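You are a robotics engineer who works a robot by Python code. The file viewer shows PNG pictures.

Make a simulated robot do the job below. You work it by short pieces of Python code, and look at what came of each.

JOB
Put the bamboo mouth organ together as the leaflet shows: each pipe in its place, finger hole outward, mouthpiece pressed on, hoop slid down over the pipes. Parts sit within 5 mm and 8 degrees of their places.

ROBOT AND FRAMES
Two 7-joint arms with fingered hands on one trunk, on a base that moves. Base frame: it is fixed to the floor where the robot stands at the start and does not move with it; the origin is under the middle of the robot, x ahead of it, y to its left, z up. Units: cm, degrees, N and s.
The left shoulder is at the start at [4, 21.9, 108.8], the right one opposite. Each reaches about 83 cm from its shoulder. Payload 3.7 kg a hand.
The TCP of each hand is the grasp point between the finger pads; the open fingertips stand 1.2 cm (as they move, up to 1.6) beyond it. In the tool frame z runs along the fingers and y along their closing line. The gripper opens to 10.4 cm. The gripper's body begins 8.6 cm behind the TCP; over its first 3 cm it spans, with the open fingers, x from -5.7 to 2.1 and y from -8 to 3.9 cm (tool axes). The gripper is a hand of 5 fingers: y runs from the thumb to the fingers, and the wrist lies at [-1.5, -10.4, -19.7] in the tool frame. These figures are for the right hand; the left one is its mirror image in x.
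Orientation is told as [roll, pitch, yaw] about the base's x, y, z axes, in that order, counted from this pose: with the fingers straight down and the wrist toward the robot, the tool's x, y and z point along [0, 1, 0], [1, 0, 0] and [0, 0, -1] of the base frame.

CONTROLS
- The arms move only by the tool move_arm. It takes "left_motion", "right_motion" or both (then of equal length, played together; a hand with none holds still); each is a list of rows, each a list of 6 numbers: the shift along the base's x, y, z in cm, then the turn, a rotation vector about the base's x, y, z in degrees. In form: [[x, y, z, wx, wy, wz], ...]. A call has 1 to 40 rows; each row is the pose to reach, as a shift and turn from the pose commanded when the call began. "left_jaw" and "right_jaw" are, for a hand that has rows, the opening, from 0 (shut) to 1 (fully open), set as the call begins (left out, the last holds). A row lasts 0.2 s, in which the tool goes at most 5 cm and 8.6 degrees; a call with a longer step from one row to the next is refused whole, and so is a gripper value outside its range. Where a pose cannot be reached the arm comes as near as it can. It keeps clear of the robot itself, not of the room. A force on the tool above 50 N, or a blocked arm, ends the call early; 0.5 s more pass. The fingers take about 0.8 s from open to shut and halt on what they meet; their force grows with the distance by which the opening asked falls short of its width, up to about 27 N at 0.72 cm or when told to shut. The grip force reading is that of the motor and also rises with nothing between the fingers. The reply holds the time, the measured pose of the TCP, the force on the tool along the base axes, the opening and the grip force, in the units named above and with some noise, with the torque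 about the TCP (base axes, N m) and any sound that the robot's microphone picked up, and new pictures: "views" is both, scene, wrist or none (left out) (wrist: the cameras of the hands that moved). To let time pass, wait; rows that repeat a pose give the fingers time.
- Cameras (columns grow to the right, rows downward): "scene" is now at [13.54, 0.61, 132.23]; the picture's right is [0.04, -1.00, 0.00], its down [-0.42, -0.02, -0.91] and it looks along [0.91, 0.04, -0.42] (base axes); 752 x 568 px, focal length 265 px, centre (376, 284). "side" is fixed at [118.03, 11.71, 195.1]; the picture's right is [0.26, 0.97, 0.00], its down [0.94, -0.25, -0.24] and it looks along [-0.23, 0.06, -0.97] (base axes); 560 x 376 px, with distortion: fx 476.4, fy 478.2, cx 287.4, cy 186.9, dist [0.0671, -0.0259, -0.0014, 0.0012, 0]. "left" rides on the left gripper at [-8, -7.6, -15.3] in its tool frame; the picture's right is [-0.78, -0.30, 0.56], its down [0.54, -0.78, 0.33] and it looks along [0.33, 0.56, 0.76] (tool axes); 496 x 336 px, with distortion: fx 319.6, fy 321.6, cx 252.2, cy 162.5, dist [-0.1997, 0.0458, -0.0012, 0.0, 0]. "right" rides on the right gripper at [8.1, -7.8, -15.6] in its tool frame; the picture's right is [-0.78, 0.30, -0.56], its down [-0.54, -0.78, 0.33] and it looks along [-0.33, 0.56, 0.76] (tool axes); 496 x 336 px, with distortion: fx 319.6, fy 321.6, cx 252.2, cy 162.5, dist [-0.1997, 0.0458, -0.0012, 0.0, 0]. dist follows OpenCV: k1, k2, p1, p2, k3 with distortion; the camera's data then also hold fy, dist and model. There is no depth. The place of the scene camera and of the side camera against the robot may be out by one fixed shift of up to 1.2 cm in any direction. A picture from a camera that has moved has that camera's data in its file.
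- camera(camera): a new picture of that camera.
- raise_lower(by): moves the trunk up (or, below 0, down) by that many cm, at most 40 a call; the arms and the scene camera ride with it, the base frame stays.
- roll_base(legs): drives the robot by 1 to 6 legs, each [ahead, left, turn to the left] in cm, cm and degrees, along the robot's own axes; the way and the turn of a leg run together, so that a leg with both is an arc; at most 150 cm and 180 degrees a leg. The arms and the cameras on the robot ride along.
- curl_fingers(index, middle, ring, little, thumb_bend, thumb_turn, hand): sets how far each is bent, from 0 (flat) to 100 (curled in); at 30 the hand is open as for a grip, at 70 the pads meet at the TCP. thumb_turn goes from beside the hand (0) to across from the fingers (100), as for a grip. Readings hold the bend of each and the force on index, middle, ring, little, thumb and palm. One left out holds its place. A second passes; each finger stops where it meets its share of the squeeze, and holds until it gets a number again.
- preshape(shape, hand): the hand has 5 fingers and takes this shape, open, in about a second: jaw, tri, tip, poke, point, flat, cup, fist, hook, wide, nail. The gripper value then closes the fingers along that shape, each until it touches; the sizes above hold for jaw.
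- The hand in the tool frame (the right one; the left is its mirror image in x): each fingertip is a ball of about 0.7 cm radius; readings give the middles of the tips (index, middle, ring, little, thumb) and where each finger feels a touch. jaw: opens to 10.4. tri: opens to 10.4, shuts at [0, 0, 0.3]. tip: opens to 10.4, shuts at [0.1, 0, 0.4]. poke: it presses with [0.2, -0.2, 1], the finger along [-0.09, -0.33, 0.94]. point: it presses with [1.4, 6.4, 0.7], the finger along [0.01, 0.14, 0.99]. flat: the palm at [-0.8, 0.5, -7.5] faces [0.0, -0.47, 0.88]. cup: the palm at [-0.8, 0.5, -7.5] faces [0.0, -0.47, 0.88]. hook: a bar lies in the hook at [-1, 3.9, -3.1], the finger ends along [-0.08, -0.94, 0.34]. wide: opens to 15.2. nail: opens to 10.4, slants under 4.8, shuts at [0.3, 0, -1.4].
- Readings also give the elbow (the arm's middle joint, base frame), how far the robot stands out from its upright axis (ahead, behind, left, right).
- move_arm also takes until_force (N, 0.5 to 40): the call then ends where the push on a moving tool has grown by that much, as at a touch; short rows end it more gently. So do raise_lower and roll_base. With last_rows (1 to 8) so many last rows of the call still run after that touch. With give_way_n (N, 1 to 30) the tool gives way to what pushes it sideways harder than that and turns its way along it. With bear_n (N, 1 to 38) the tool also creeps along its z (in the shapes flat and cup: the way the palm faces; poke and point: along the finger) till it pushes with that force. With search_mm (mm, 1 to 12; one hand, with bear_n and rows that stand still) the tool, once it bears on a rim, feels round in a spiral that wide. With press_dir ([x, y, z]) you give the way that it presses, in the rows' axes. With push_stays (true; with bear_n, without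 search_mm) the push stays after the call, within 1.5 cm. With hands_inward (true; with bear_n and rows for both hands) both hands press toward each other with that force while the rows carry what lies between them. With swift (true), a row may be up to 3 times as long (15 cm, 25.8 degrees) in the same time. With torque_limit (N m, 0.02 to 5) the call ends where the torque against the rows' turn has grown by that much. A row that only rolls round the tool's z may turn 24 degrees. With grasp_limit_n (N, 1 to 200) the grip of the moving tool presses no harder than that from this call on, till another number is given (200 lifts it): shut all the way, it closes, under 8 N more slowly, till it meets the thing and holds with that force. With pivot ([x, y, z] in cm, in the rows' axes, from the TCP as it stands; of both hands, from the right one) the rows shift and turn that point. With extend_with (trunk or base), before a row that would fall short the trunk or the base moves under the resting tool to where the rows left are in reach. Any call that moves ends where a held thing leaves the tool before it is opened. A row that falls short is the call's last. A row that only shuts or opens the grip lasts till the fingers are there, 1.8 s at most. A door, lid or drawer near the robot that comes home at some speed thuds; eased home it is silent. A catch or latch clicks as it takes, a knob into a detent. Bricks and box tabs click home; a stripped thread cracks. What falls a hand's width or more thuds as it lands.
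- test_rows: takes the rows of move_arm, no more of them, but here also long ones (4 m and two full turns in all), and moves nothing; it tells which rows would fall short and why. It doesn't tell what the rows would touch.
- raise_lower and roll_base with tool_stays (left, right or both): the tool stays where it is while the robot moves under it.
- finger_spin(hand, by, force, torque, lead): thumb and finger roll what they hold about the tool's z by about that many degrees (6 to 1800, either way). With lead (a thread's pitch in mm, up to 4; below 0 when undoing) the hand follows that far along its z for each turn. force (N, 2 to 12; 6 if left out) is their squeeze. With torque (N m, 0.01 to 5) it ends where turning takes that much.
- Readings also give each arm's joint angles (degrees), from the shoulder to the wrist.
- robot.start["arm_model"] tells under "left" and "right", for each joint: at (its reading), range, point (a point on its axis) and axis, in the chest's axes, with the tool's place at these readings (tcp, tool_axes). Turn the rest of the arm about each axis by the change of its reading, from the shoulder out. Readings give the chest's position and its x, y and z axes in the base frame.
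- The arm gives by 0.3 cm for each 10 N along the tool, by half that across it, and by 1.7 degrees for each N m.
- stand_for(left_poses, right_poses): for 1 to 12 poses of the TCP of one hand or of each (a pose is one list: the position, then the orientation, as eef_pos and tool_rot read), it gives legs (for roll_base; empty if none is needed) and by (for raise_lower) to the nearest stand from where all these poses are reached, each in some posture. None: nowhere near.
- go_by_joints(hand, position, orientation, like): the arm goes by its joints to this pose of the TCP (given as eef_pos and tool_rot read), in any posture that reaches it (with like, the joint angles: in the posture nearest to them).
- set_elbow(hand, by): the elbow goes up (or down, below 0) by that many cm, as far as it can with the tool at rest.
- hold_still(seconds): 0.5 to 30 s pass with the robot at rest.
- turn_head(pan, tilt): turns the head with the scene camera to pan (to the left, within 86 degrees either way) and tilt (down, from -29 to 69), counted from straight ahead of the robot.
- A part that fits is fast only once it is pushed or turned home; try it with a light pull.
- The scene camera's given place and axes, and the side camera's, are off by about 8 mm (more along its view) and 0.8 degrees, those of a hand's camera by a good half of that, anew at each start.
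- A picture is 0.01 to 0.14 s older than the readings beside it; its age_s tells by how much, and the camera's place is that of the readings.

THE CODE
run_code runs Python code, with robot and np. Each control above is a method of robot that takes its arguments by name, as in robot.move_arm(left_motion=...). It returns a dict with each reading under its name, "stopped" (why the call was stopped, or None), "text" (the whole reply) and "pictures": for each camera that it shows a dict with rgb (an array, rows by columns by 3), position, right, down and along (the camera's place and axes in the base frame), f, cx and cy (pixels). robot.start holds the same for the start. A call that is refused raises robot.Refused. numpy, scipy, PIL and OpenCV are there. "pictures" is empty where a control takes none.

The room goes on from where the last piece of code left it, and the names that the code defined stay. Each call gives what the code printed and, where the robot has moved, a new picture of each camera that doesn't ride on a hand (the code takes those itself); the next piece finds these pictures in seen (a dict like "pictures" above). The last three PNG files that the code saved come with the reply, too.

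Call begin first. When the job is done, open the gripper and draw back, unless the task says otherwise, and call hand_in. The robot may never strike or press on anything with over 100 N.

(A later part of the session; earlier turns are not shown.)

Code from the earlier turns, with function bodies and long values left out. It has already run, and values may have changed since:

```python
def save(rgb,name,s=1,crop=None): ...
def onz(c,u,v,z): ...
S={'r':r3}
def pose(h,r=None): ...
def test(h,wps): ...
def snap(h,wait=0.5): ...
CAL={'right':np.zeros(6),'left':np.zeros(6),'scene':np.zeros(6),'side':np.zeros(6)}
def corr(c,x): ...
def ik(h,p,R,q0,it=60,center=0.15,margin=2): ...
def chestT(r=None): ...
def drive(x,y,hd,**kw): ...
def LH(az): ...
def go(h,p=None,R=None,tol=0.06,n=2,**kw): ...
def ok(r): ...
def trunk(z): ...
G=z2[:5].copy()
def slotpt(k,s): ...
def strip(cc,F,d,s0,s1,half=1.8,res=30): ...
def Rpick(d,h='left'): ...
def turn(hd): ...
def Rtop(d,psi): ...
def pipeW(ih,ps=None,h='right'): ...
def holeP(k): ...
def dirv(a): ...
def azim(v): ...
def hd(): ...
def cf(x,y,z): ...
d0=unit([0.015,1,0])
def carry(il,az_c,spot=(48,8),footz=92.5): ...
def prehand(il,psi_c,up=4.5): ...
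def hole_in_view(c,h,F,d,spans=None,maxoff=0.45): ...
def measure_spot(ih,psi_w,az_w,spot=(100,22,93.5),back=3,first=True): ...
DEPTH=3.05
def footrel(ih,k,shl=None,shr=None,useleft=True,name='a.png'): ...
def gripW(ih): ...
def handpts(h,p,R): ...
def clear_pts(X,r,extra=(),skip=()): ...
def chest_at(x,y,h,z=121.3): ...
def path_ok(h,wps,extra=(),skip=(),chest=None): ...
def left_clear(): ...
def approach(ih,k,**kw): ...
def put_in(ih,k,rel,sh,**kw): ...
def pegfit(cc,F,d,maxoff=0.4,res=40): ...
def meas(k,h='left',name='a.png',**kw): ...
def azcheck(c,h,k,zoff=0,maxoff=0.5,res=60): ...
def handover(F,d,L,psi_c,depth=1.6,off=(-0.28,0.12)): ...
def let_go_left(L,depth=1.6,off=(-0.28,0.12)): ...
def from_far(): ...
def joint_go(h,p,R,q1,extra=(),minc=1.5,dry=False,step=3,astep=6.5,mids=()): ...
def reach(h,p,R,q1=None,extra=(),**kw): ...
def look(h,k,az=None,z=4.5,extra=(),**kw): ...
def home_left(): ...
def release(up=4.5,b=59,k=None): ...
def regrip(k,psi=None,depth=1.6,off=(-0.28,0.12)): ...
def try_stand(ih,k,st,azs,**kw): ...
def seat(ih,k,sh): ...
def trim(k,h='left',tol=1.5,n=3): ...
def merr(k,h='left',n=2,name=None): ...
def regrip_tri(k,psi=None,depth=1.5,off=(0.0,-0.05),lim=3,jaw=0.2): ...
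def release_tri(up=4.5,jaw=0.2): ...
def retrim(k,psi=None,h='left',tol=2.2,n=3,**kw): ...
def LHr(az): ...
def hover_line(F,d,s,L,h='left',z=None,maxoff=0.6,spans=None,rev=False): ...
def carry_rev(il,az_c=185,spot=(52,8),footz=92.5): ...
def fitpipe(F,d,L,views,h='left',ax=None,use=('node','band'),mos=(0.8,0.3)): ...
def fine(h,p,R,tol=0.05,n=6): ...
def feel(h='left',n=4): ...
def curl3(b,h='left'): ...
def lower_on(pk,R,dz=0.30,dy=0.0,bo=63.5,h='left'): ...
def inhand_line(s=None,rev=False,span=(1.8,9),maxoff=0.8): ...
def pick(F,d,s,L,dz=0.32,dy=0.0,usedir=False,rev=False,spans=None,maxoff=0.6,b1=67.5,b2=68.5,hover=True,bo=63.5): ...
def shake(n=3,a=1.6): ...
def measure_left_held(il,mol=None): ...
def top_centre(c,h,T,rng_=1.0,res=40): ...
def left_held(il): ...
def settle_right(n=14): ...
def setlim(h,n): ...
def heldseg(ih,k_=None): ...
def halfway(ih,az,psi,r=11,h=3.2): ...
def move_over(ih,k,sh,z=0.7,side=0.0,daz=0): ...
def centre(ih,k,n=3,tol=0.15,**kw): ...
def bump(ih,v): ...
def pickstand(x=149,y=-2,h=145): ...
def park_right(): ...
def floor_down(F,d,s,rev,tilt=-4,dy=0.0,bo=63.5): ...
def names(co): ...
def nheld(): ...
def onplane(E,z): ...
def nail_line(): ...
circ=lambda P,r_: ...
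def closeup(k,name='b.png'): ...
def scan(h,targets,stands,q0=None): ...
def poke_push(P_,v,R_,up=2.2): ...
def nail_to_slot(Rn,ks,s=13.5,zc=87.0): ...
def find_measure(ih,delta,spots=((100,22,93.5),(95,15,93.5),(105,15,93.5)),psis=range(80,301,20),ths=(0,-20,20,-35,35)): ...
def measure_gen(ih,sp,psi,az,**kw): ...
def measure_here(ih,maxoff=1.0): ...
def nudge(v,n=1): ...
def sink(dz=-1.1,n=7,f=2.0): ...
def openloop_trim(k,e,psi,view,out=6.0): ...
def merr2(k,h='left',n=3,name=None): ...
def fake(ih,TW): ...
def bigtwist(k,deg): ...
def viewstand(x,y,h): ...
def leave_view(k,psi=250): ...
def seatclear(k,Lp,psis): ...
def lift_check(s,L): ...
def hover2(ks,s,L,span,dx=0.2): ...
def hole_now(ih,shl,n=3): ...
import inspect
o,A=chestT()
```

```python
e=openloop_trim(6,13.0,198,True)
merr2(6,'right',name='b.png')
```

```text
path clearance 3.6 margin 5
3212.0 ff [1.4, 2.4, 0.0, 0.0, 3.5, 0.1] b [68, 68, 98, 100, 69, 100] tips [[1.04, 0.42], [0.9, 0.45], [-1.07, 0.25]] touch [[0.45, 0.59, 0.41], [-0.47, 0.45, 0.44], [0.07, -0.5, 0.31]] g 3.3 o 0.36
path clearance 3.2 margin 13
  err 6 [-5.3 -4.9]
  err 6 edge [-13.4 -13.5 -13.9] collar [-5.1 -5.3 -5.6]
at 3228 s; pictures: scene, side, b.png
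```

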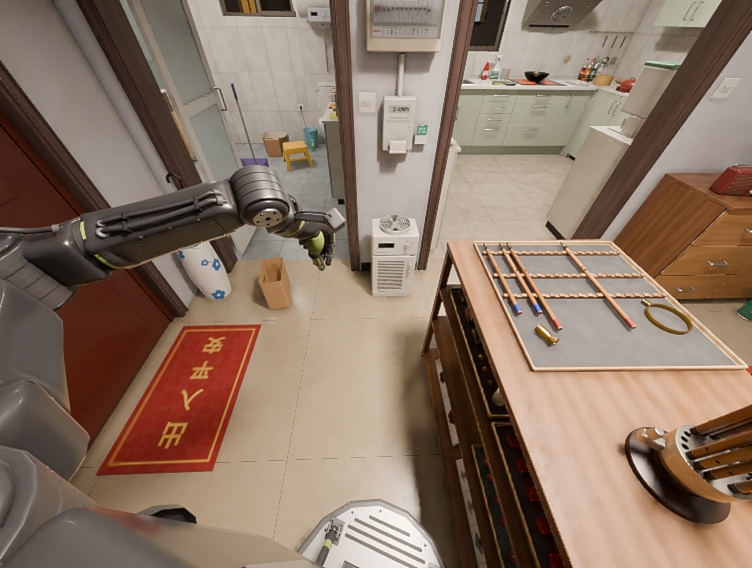

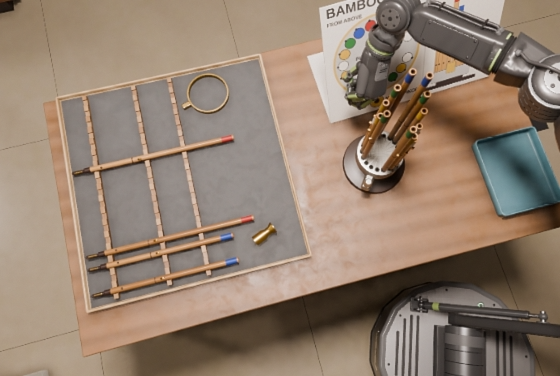

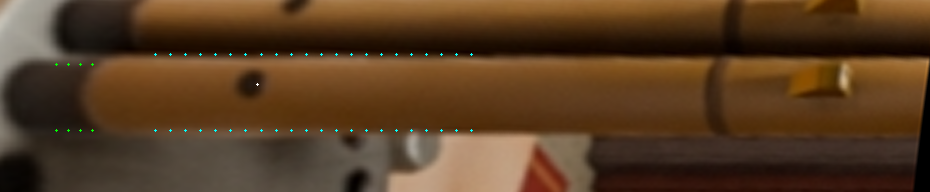

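```python
e=openloop_trim(6,-4.5,198,True)
merr2(6,'right',name='b.png');print(S['r']['chest position'])
```

```text
path clearance 3.7 margin 5
3244.0 ff [1.0, 3.3, 0.1, 0.0, 4.1, 0.0] b [69, 68, 98, 100, 68, 100] tips [[0.82, 0.36], [0.87, 0.46], [-1.11, 0.28]] touch [[0.37, 0.33, 0.39], [-0.6, 0.48, 0.54], [-0.19, -0.52, 0.3]] g 3.4 o 0.22
path clearance 1.5 margin 12
  err 6 [-5.6 -5.6]
  err 6 edge [-14.5 -13.3 -13.7] collar [-5.4 -5.1 -5.5]
[149.65, 62.2, 123.08]
at 3260 s; pictures: scene, side, b.png
```

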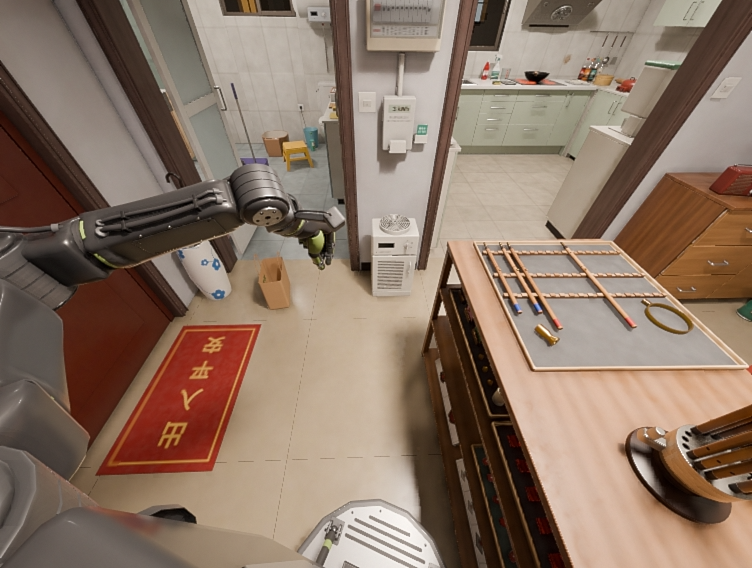

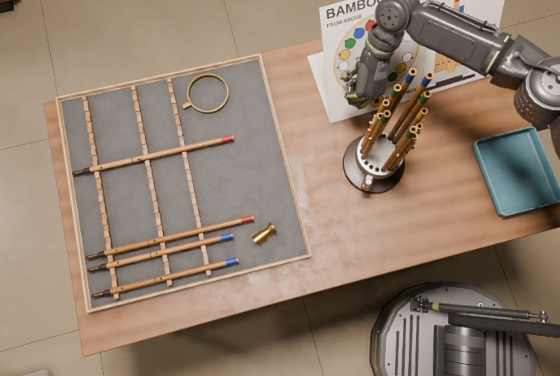

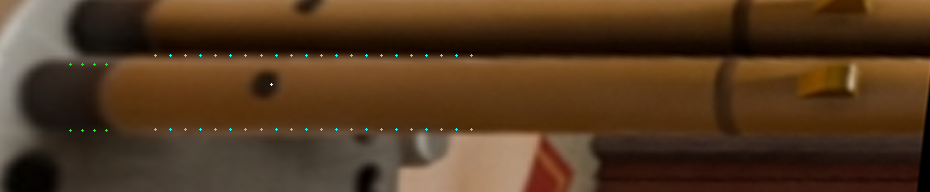

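```python
e=-5.4
for i in range(3):
    e=openloop_trim(6,e+0.5,198,True)
    if abs(e+0.5)<2.8: break
merr2(6,'right',name='b.png');print(S['r']['chest position'])
```

```text
path clearance 1.5 margin 4
3276.6 ff [1.6, 2.6, 0.0, 0.0, 3.2, 0.0] b [68, 67, 98, 100, 69, 100] tips [[0.81, 0.36], [1.22, 0.44], [-1.03, 0.31]] touch [[0.41, 0.53, 0.46], [-0.56, 0.64, 0.42], [-0.02, -0.46, 0.31]] g 3.2 o 0.33
path clearance 1.5 margin 10
  err 6 [-3.8 -4. ]
path clearance 1.5 margin 4
3306.6 ff [1.6, 2.8, 0.0, 0.1, 2.7, 0.1] b [69, 67, 99, 100, 68, 100] tips [[0.8, 0.4], [1.05, 0.49], [-1.21, 0.28]] touch [[0.45, 0.58, 0.45], [-0.46, 0.56, 0.38], [-0.04, -0.54, 0.34]] g 3.3 o 0.51
path clearance 3.3 margin 10
  err 6 [-2.5 -2.3]
  err 6 edge [-11.  -10.7 -10.8] collar [-2.  -2.8 -2.9]
[149.54, 62.08, 123.05]
at 3322 s; pictures: scene, side, b.png
```

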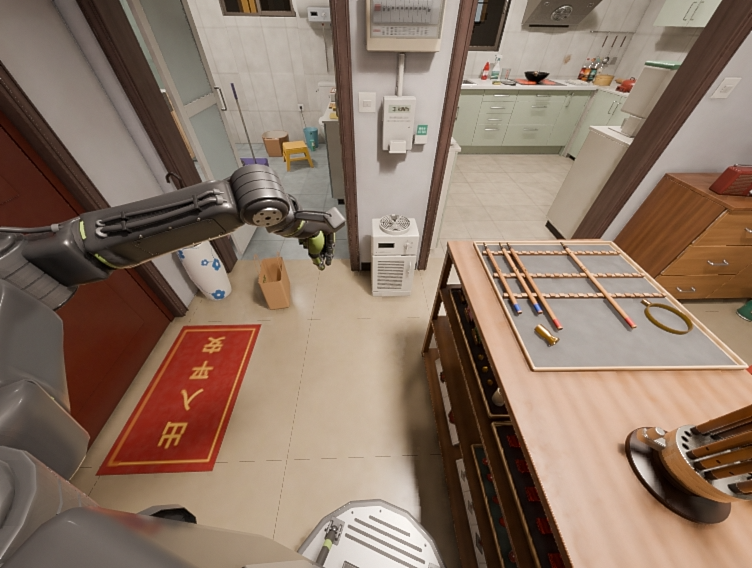

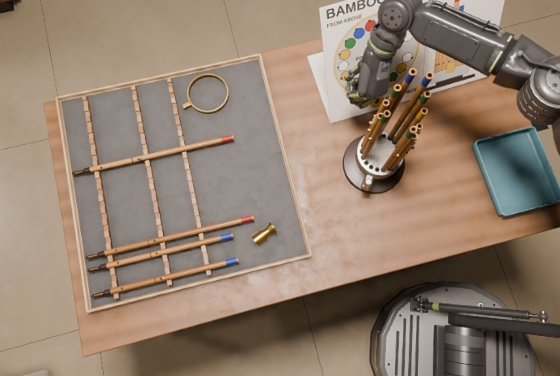

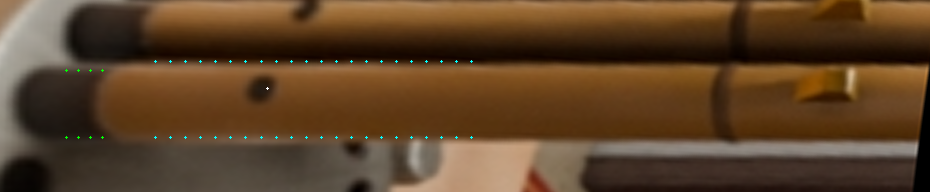

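```python
leave_view(6)
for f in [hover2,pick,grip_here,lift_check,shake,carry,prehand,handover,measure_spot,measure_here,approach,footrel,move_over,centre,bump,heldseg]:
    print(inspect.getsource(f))
```

```text
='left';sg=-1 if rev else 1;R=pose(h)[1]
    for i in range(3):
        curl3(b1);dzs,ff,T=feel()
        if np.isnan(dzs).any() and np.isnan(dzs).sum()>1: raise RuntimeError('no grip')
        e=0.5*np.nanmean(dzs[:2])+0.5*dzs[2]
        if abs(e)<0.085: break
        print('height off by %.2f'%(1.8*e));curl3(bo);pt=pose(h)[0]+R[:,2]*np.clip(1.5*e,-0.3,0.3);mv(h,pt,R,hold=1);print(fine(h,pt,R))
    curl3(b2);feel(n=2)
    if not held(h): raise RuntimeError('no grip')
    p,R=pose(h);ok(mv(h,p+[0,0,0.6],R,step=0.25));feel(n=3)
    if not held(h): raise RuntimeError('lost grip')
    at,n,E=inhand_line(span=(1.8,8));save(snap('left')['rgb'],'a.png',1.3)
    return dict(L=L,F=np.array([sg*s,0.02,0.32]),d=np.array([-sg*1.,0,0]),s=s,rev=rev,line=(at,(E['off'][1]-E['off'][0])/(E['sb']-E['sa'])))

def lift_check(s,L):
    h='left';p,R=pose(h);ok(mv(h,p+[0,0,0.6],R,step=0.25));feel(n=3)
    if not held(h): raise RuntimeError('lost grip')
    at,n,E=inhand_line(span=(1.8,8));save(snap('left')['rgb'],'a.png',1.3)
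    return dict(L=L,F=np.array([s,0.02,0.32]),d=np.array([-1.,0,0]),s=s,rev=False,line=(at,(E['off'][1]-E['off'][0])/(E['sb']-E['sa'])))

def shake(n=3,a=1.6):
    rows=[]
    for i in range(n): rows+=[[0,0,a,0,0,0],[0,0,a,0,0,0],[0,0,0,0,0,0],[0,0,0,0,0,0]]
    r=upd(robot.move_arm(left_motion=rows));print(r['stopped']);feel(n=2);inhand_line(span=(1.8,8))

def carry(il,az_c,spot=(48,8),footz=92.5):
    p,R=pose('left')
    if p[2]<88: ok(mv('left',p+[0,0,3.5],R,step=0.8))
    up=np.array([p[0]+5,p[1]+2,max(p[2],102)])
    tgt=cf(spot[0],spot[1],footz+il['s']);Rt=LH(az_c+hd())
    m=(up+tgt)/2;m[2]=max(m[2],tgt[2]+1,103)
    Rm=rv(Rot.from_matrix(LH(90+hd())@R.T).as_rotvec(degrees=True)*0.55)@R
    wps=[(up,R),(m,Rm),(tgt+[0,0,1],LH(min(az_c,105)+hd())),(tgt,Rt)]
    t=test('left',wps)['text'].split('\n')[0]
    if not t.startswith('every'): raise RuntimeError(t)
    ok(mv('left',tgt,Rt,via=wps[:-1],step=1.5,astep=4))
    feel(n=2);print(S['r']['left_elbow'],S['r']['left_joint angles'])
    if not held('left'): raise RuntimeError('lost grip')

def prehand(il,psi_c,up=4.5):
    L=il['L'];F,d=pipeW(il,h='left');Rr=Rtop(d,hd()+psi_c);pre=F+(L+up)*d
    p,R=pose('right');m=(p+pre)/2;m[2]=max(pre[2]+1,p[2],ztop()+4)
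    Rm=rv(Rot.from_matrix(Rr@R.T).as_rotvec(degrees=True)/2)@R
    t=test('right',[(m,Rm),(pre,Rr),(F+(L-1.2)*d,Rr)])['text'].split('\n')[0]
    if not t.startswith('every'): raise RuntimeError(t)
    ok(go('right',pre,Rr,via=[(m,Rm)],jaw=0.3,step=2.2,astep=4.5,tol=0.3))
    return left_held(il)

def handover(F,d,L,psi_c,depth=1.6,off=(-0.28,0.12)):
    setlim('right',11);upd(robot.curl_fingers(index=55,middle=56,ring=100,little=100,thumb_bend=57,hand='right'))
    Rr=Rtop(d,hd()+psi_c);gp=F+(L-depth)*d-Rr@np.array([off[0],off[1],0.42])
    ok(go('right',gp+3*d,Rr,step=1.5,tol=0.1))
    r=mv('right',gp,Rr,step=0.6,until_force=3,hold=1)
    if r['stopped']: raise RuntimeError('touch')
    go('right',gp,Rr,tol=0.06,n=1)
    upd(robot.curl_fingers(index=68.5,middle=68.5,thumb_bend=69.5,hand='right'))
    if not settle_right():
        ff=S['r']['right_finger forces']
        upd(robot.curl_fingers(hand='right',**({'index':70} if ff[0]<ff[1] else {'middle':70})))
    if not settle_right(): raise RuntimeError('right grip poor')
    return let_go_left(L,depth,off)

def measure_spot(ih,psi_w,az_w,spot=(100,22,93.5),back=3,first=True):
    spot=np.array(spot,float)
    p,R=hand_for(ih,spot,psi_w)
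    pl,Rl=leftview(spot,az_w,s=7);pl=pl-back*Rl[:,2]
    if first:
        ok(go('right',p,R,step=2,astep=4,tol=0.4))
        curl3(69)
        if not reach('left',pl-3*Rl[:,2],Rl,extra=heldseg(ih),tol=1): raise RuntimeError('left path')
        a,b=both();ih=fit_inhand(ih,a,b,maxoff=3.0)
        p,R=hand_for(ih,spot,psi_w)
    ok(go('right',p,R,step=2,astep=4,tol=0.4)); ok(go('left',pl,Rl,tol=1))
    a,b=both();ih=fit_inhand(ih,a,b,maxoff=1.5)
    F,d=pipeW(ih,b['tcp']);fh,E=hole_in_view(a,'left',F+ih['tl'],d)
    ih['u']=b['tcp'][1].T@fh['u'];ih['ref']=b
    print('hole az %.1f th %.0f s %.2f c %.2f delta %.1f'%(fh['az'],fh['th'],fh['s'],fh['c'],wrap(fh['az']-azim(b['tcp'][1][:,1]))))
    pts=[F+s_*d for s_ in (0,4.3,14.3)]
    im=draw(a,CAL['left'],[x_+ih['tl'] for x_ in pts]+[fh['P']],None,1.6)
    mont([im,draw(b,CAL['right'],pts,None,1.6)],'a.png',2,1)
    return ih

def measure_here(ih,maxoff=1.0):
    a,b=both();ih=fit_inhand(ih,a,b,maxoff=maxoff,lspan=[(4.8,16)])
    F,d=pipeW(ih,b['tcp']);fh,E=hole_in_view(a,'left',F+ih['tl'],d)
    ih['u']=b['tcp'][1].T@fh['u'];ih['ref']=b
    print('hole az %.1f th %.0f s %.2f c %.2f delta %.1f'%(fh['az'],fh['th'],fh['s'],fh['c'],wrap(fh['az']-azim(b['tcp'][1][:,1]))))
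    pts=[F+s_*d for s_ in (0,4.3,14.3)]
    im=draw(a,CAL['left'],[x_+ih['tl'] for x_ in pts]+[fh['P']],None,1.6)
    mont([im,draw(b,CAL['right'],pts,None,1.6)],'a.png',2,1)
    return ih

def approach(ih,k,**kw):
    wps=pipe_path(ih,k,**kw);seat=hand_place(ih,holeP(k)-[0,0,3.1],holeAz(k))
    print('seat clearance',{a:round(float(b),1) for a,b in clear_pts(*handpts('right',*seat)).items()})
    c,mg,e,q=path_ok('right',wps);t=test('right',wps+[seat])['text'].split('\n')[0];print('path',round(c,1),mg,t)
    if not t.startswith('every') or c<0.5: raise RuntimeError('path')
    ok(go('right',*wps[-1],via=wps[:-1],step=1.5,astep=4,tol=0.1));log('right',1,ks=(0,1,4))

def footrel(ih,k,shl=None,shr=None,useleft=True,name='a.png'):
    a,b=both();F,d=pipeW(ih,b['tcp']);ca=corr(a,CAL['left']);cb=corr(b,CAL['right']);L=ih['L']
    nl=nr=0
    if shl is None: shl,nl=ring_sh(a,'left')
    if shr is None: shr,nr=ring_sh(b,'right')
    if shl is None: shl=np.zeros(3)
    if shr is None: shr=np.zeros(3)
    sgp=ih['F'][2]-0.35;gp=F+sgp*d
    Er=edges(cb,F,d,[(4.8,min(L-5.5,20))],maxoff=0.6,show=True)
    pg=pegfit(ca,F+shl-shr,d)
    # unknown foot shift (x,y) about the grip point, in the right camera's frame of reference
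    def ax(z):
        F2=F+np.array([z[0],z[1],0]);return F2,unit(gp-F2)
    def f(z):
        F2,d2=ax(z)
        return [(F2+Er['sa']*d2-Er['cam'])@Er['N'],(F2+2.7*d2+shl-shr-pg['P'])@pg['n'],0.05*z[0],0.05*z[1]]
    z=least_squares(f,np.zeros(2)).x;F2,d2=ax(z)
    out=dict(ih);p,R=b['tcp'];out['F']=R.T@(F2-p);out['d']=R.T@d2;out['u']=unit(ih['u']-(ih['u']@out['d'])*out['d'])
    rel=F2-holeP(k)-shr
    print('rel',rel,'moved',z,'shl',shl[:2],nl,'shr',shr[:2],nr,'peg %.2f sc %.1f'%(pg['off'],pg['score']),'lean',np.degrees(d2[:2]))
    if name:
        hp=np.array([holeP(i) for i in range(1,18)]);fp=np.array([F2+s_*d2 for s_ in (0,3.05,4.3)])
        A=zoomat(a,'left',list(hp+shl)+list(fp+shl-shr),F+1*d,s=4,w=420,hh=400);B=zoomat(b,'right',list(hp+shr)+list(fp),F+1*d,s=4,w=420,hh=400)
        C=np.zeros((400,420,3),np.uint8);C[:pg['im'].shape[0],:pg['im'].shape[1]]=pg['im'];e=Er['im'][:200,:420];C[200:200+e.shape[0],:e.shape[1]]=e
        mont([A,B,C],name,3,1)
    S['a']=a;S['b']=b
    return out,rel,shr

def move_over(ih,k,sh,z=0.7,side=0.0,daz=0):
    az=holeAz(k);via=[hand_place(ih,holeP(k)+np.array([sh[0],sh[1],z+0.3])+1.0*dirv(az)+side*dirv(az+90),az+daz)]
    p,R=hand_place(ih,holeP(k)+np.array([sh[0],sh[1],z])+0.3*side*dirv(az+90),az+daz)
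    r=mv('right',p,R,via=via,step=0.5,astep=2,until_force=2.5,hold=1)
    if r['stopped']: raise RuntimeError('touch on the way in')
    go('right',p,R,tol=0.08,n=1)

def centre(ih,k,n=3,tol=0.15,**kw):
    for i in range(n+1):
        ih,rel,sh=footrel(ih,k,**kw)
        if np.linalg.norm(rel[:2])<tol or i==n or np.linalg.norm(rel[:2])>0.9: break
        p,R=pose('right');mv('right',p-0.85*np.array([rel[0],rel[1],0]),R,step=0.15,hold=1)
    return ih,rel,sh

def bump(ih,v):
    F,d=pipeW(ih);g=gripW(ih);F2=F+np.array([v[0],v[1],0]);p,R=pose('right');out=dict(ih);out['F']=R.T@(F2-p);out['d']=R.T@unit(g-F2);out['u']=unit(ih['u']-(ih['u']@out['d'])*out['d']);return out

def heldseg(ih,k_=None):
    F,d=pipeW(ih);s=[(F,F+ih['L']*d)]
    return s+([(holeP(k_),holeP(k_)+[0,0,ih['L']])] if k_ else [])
at 3330 s; pictures: scene, side
```

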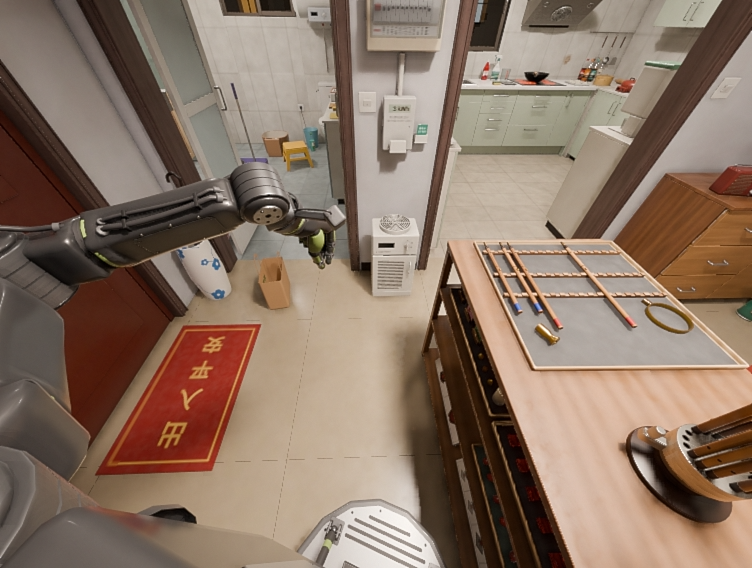

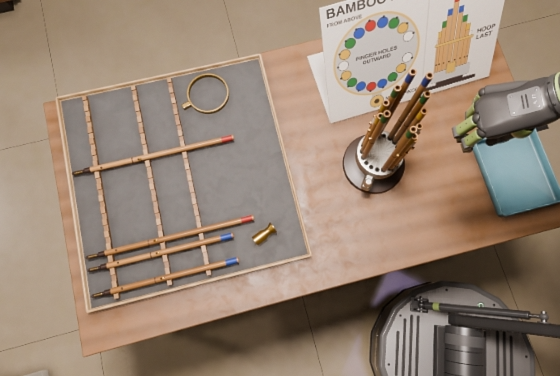

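```python
turn(200);drive(149.5,26,200);pickstand(149.7,-2,145)
print(S['r']['chest position'],pose('left')[0],pose('right')[0])
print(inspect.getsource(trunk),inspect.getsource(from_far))
pk=slotpt(13,20.2);R=Rpick(d0,'left')
print(pk,test('left',[(pk+[2,0,9],R),(pk+[0,0,3.2],R),(pk,R)])['text'])
```

```text
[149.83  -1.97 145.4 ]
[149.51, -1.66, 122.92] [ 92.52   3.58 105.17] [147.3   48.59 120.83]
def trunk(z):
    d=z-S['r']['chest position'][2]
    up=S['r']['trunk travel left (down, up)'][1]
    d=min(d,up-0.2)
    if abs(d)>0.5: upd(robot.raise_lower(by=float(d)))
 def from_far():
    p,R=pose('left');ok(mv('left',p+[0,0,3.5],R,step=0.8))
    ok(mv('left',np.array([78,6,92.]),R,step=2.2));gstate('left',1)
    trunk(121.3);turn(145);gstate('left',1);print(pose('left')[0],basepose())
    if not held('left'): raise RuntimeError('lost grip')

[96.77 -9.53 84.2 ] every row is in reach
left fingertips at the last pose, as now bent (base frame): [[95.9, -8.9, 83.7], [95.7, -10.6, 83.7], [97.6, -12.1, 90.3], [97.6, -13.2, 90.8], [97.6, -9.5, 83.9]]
at 3341 s; pictures: scene, side
```

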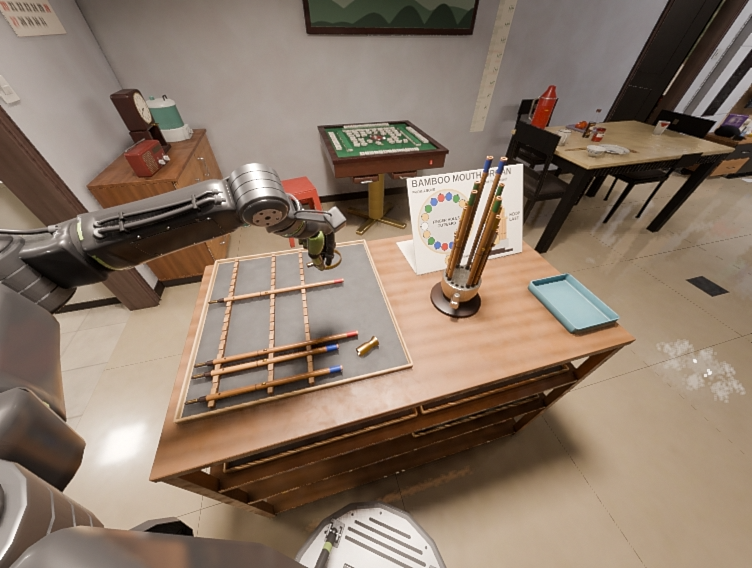

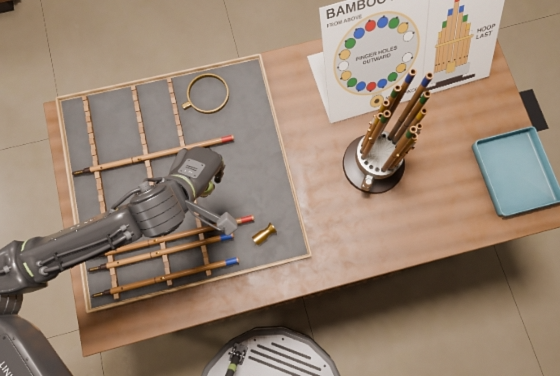

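```python
trunk(121.3)
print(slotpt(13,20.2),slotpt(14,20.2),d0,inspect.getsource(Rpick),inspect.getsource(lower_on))
setlim('left',5);curl3(63.5)
L=38.6;s=20.2;pk=slotpt(13,s);R=Rpick(d0,'left')
ok(go('left',pk+[0,0,3.2],R,via=[(pk+[2,0,9],R)],tol=0.1))
F=hover2(13,s,L,(22.5,26.5))
```

```text
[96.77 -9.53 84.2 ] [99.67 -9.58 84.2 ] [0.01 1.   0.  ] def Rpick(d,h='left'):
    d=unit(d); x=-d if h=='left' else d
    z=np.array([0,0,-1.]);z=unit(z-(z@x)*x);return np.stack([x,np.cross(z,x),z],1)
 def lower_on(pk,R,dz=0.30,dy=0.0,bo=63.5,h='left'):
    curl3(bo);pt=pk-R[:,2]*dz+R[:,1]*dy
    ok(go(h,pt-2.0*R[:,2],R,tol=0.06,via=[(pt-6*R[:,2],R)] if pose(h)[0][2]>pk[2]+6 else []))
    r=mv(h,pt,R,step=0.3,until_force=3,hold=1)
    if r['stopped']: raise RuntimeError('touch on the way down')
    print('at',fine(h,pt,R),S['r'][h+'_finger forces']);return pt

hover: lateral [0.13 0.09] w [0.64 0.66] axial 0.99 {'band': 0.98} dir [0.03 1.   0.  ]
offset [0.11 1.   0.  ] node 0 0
at 3348 s; pictures: scene, side, a.png
```

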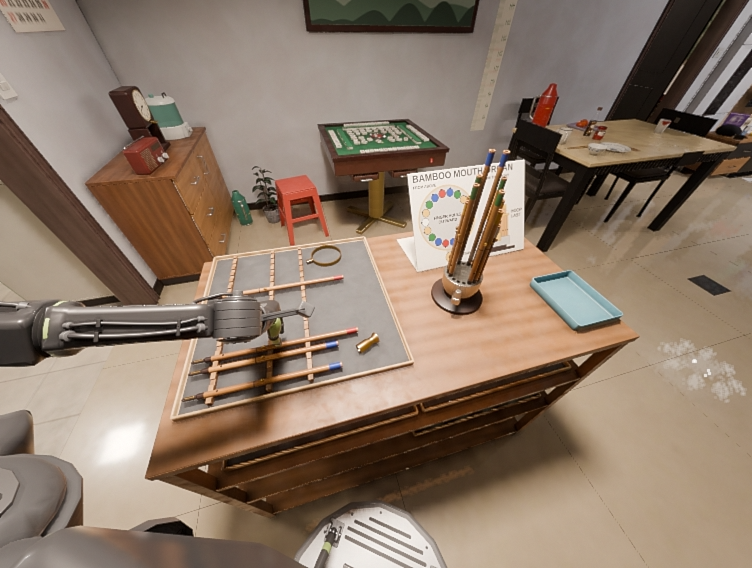

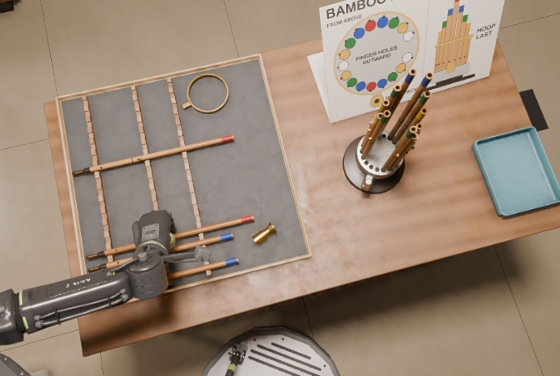

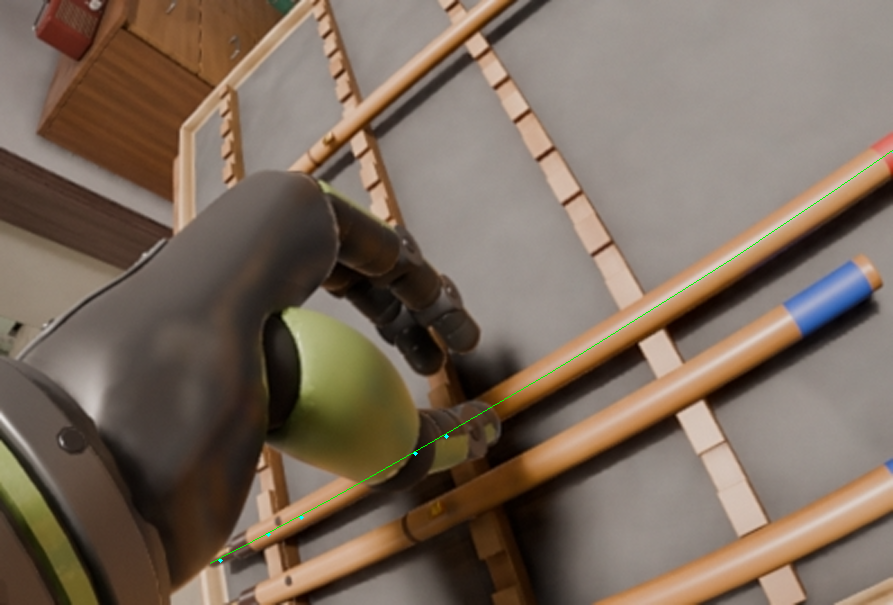

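```python
c=snap('left');cc=corr(c,CAL['left'])
for nm,(u,v),z in [('red band',(876,150),84.7),('blue band',(793,318),84.7),('blue node',(408,520),84.7),('rail2',(445,380),84.0),('rail2b',(490,540),84.0),('rail3',(660,350),84.0),('red collar',(250,540),84.4)]:
    P=onz(cc,u/1.8,v/1.8,z);print(nm,P,(P-slotpt(13,0))@d0)
save(c['rgb'],'a.png',1.8)
```

```text
red band [96.91  6.22 84.7 ] 35.95632809063445
blue band [100.03   0.61  84.7 ] 30.392786723743285
blue node [ 99.4  -15.39  84.7 ] 14.381069371595773
rail2 [ 94.53 -12.01  84.  ] 17.686223491399776
rail2b [101.38 -12.53  84.  ] 17.269217479837064
rail3 [98.28 -3.62 84.  ] 26.129537662869463
red collar [ 96.54 -25.64  84.4 ] 4.091838503035856
at 3349 s; pictures: scene, side, a.png
```

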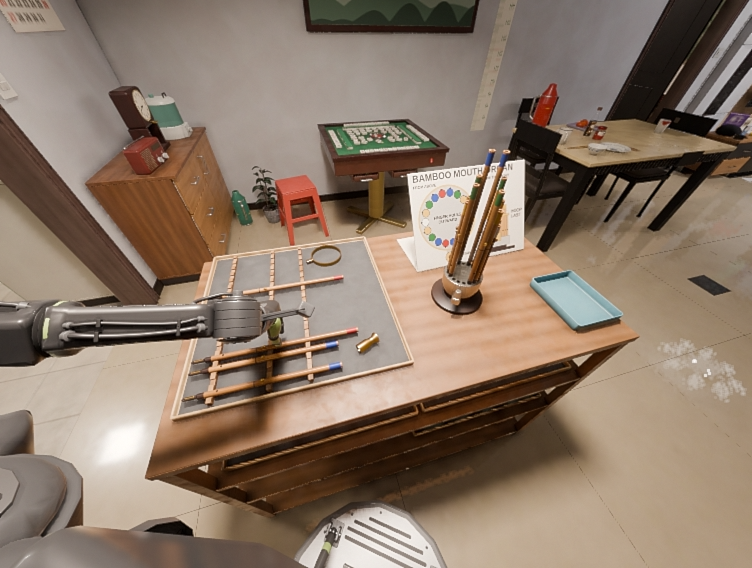

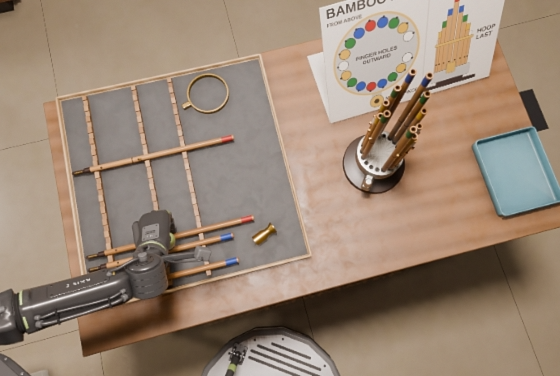

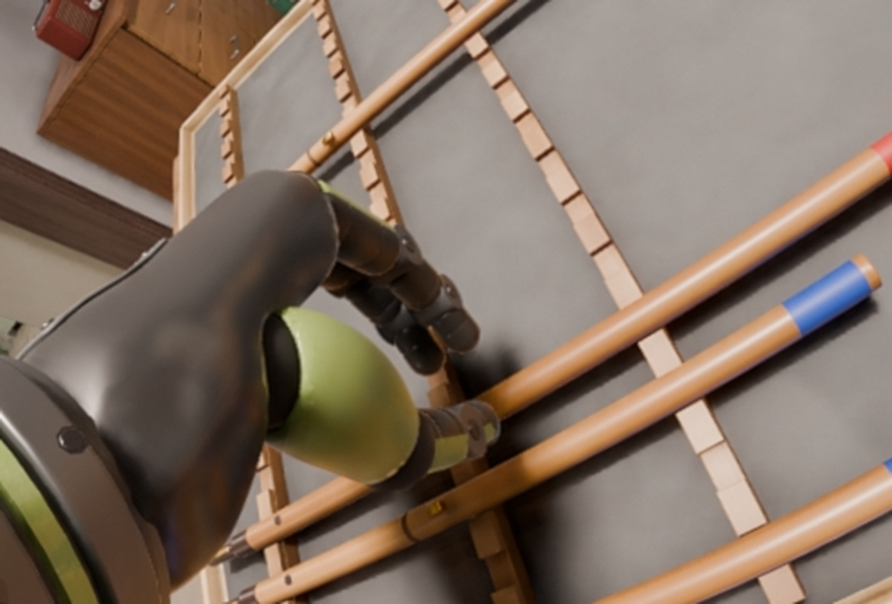

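```python
F=slotpt(13,0)+np.array([0.11,0.1,0])
il=pick(F,d0,s,L,hover=False,dz=0.32,b2=68.8)
print(il)
```

```text
at [-0.08 -0.03  0.05] [0.0, 0.0, 0.0, 0.1, 5.6, 0.0]
  t 3358.9 z 84.5 Fz 1.63 ff [0.3 0.9 3.3] tipz [0.42 0.54 0.3 ] touchz [0.36 0.41 0.14] dz [-0.06 -0.13 -0.16] y [ 0.45  0.47 -2.24] b [66.0, 67.0, 64.0]
height off by -0.23
[ 0.02 -0.01 -0.2 ]
  t 3369.8 z 84.64 Fz 0.07 ff [0.9 1.7 2.4] tipz [0.51 0.48 0.24] touchz [0.4  0.37 0.36] dz [-0.11 -0.11  0.12] y [ 0.66  0.65 -0.57] b [64.0, 65.0, 66.0]
  t 3371.7 z 84.65 Fz 0.82 ff [1.2 2.  2.6] tipz [0.47 0.37 0.37] touchz [0.45 0.42 0.4 ] dz [-0.02  0.05  0.03] y [ 0.59  0.58 -0.68] b [66.0, 67.0, 69.0]
  t 3374.0 z 85.14 Fz -0.34 ff [1.1 1.5 2.6] tipz [0.47 0.37 0.37] touchz [0.51 0.4  0.41] dz [0.04 0.03 0.04] y [ 0.61  0.49 -0.71] b [66.0, 67.0, 69.0]
offset at grip 0.13 along [-0.    0.89 -0.46] slope 0.7 deg w [0.61 0.65]
{'L': 38.6, 'F': array([20.2 ,  0.02,  0.32]), 'd': array([-1.,  0.,  0.]), 's': 20.2, 'rev': False, 'line': (np.float64(0.13127868852459093), np.float64(0.012622950819672147))}
at 3375 s; pictures: scene, side, a.png
```

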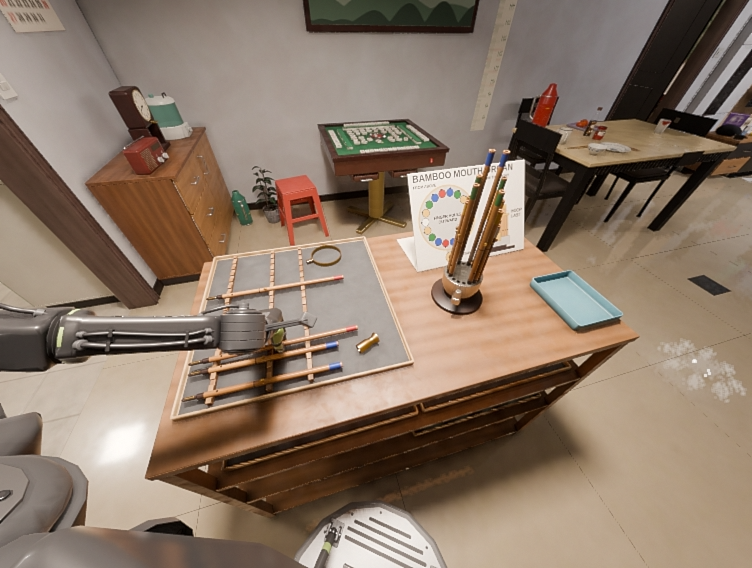

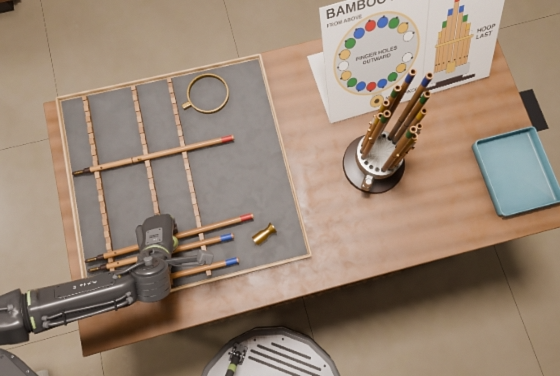

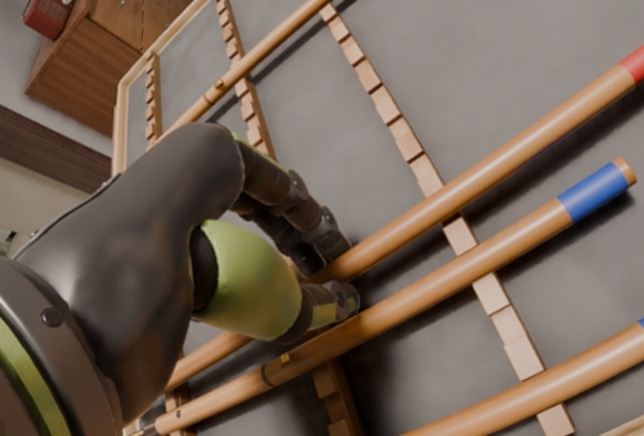

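```python
shake()
print(S['r']['trunk travel left (down, up)'])
c=snap('left');F_,d_=pipeW(il,c['tcp'],'left')
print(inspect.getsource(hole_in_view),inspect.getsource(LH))
cc=corr(c,CAL['left']);im,n,v,D=strip(cc,F_,d_,0,12,1.6,60);save(im,'b.png',1.0);print(n,v)
o,A=chestT()
for dz_ in (0,4,8):
  for psi_c in (50,60,70,80):
    out=[]
    for z_ in (128,134):
        pre=cf(48,8,z_);q,e,mg=ik('right',A.T@(pre-o-[0,0,dz_]),A.T@Rtop([0,0,1],hd()+psi_c),[120,30,-90,70,100,-85,-30]);out.append((round(e,1),int(mg),int(q[3])))
    print(dz_,psi_c,out)
```

```text
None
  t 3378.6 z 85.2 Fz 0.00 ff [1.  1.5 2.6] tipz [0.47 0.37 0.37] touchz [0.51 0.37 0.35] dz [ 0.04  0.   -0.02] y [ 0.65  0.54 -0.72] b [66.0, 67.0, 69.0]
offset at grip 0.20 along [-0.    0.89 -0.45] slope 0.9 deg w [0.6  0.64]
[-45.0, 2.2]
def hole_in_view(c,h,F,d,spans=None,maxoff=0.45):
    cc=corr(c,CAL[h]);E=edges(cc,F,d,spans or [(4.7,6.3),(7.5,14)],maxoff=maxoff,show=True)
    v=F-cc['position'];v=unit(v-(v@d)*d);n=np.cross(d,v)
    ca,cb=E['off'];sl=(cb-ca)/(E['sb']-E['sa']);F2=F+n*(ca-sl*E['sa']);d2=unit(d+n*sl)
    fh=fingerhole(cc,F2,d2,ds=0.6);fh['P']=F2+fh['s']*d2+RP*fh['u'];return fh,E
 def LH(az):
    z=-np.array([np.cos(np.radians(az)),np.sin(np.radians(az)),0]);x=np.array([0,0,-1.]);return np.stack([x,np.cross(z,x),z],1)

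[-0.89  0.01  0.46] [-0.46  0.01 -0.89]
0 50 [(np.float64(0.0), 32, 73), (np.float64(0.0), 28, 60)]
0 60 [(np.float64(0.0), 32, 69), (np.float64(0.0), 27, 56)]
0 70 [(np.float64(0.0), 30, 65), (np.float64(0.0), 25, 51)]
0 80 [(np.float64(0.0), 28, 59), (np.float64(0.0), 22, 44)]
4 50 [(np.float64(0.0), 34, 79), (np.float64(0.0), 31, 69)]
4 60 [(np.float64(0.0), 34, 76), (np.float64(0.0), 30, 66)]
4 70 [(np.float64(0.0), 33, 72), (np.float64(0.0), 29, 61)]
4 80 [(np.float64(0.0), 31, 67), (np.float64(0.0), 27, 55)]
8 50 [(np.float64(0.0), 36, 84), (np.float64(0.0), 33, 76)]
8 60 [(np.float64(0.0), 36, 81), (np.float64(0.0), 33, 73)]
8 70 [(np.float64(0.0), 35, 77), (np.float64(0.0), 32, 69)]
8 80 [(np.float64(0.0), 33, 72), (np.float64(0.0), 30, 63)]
at 3380 s; pictures: scene, side, b.png
```

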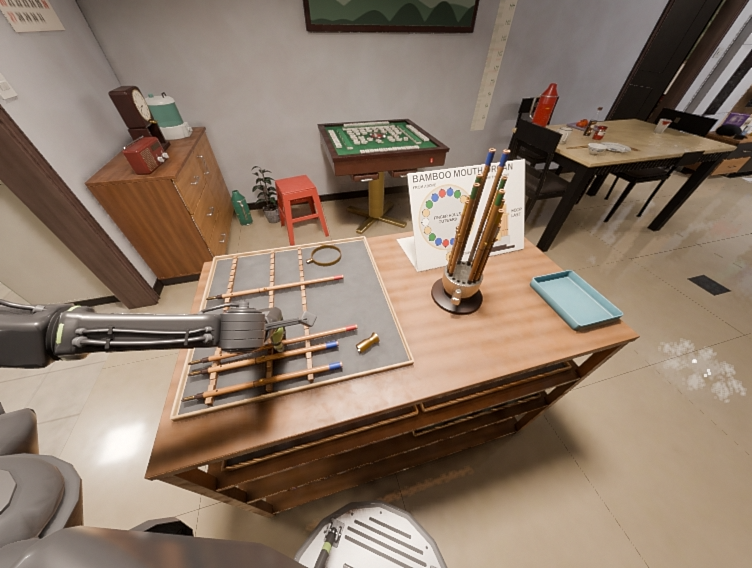

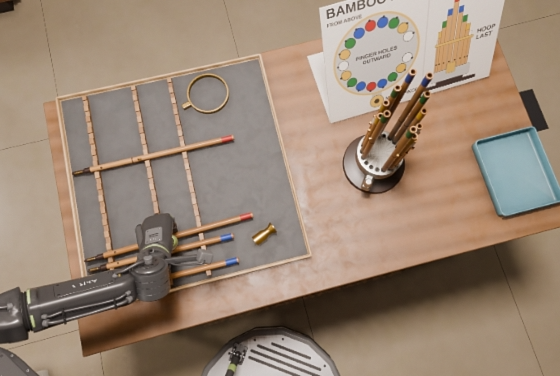

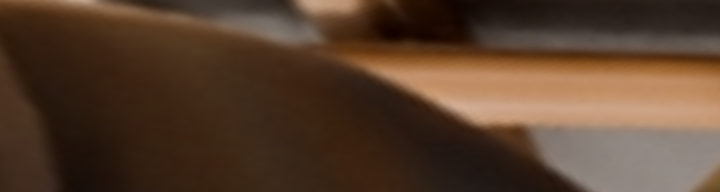

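```python
for st in [(147,24,180),(147.5,24,162),(148,32,170),(148,35,190),(148.5,38,175)]:
    o,A=chest_at(*st);o=np.array([o[0],o[1],123.2])
    for psi in (135,150,165,180,195):
        out=[]
        for P in (holeP(5)+[0,0,34],holeP(5)+[0,0,38.5]+3.5*dirv(152.6),G[:3]+[0,0,40]+9*dirv(200)):
            q,e,mg=ik('right',A.T@(P-o),A.T@Rtop([0,0,1],psi),[120,30,-90,70,100,-85,10]);out.append((round(float(e),1),int(mg),int(q[3])))
        print(st,psi,out)
```

```text
(147, 24, 180) 135 [(0.0, 16, 68), (0.0, 15, 48), (0.0, 14, 20)]
(147, 24, 180) 150 [(0.0, 21, 73), (0.0, 21, 55), (0.0, 20, 37)]
(147, 24, 180) 165 [(0.0, 27, 76), (0.0, 26, 59), (0.0, 25, 44)]
(147, 24, 180) 180 [(0.0, 31, 77), (0.0, 29, 59), (0.0, 29, 46)]
(147, 24, 180) 195 [(0.0, 34, 75), (0.0, 31, 56), (0.0, 31, 44)]
(147.5, 24, 162) 135 [(0.0, 12, 33), (3.0, 2, 4), (10.5, 2, 4)]
(147.5, 24, 162) 150 [(0.0, 20, 44), (1.3, 2, 4), (7.4, 2, 4)]
(147.5, 24, 162) 165 [(0.0, 25, 49), (0.9, 2, 4), (4.6, 12, 26)]
(147.5, 24, 162) 180 [(0.0, 28, 50), (1.2, 2, 4), (4.0, 13, 27)]
(147.5, 24, 162) 195 [(0.0, 28, 46), (2.0, 21, 27), (4.4, 15, 26)]
(148, 32, 170) 135 [(0.0, 13, 36), (3.0, 12, 26), (10.2, 2, 4)]
(148, 32, 170) 150 [(0.0, 21, 48), (0.3, 6, 12), (7.6, 2, 4)]
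(148, 32, 170) 165 [(0.0, 26, 54), (0.0, 15, 26), (4.4, 2, 4)]
(148, 32, 170) 180 [(0.0, 30, 57), (0.0, 20, 30), (3.1, 13, 28)]
(148, 32, 170) 195 [(0.0, 32, 56), (0.0, 21, 27), (3.1, 15, 26)]
(148, 35, 190) 135 [(0.0, 12, 66), (0.0, 11, 48), (0.6, 2, 4)]
(148, 35, 190) 150 [(0.0, 18, 73), (0.0, 16, 57), (0.0, 15, 32)]
(148, 35, 190) 165 [(0.0, 23, 78), (0.0, 22, 63), (0.0, 21, 43)]
(148, 35, 190) 180 [(0.0, 28, 80), (0.0, 26, 65), (0.0, 26, 48)]
(148, 35, 190) 195 [(0.0, 32, 80), (0.0, 30, 64), (0.0, 30, 48)]
(148.5, 38, 175) 135 [(0.0, 8, 29), (4.0, 12, 26), (10.5, 2, 6)]
(148.5, 38, 175) 150 [(0.0, 17, 44), (1.0, 2, 4), (9.0, 2, 4)]
(148.5, 38, 175) 165 [(0.0, 24, 52), (0.0, 13, 24), (5.9, 2, 4)]
(148.5, 38, 175) 180 [(0.0, 28, 56), (0.0, 19, 31), (3.6, 12, 26)]
(148.5, 38, 175) 195 [(0.0, 31, 56), (0.0, 21, 31), (3.4, 14, 27)]
at 3380 s; pictures: none, as the robot has not moved
```

```python
carry(il,60,footz=91)
F,d=prehand(il,67)
```

```text
t 3391.0 z 111.04 Fz -0.26 ff [1.2 1.5 2.6] tipz [0.47 0.37 0.37] touchz [0.47 0.42 0.37] dz [0.   0.05 0.  ] y [ 0.59  0.46 -0.7 ] b [66.0, 67.0, 69.0]
[106.35, -24.66, 107.18] [49.3, 45.2, -49.0, 87.6, 145.7, -52.9, 9.8]
top seen [-0.12  0.53  0.  ] score 1.31 ax {'band': 0.32} in left tool [-18.72   0.86   0.5 ]
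at 3398 s; pictures: scene, side, a.png
```

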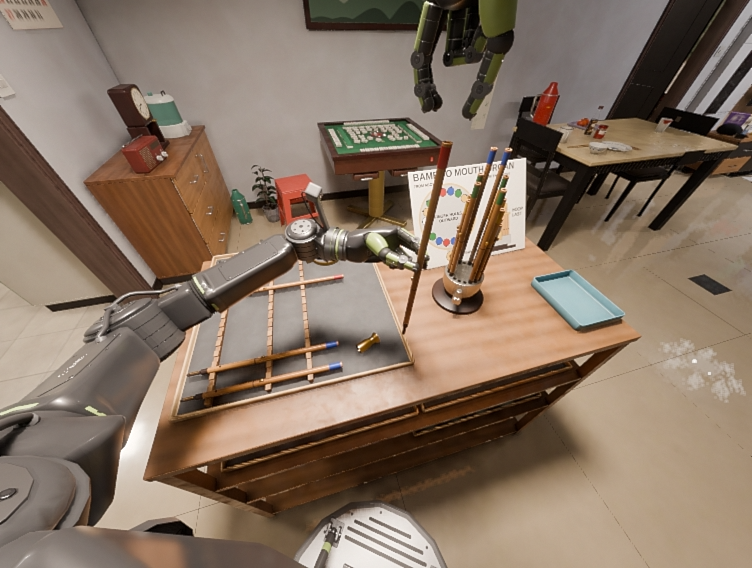

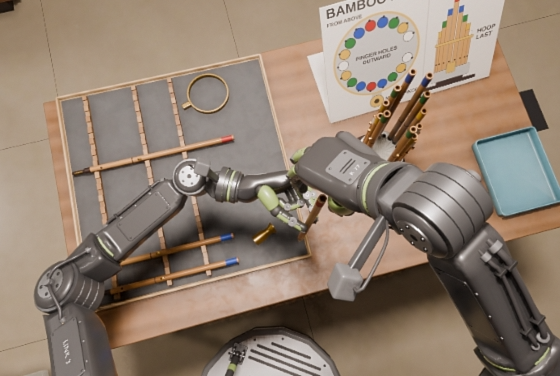

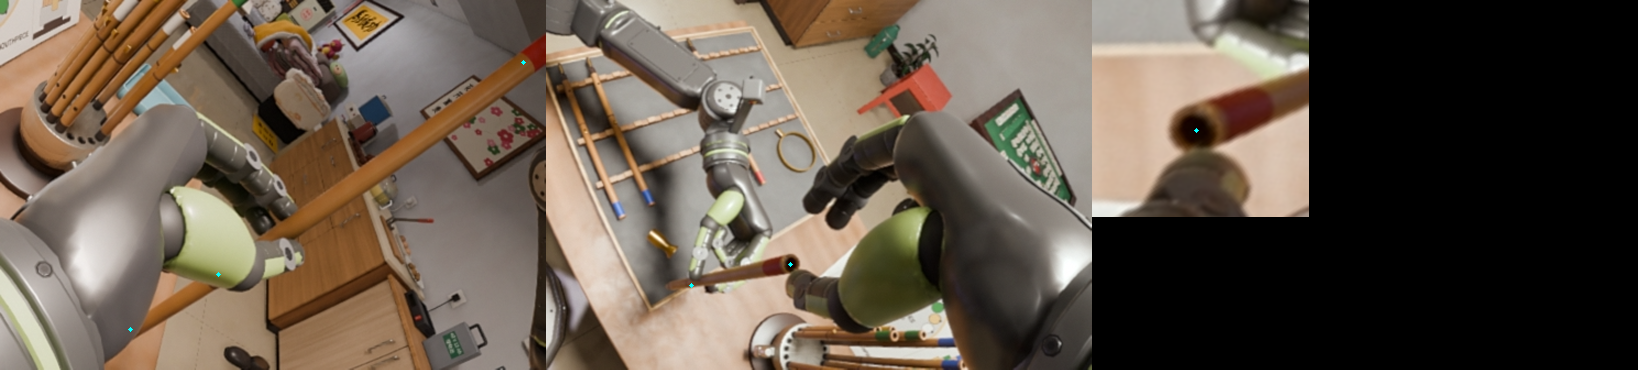

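```python
ih=handover(F,d,L,67)
save(snap('right')['rgb'],'a.png',1.5)
```

```text
3407.5 ff [1.9, 4.0, 0.1, 0.0, 5.4, 0.1] b [68, 68, 100, 100, 68, 100] tips [[0.87, 0.31], [0.87, 0.39], [-1.01, 0.33]] touch [[0.23, 0.57, 0.38], [-0.79, 0.55, 0.36], [0.03, -0.35, 0.35]] g 5.6 o 0.5
3409.5 ff [1.9, 4.0, 0.0, 0.0, 5.4, 0.1] b [68, 68, 100, 100, 68, 100] tips [[0.87, 0.31], [0.87, 0.39], [-1.01, 0.33]] touch [[0.15, 0.58, 0.47], [-0.83, 0.7, 0.36], [0.08, -0.33, 0.33]] g 5.1 o 0.5
3413.6 ff [1.9, 4.4, 0.0, 0.0, 5.4, 0.0] b [68, 68, 100, 100, 68, 100] tips [[0.97, 0.34], [0.87, 0.39], [-0.92, 0.31]] touch [[0.17, 0.56, 0.3], [-0.81, 0.57, 0.37], [-0.04, -0.41, 0.29]] g 5.9 o 0.47
at 3414 s; pictures: scene, side, a.png
```

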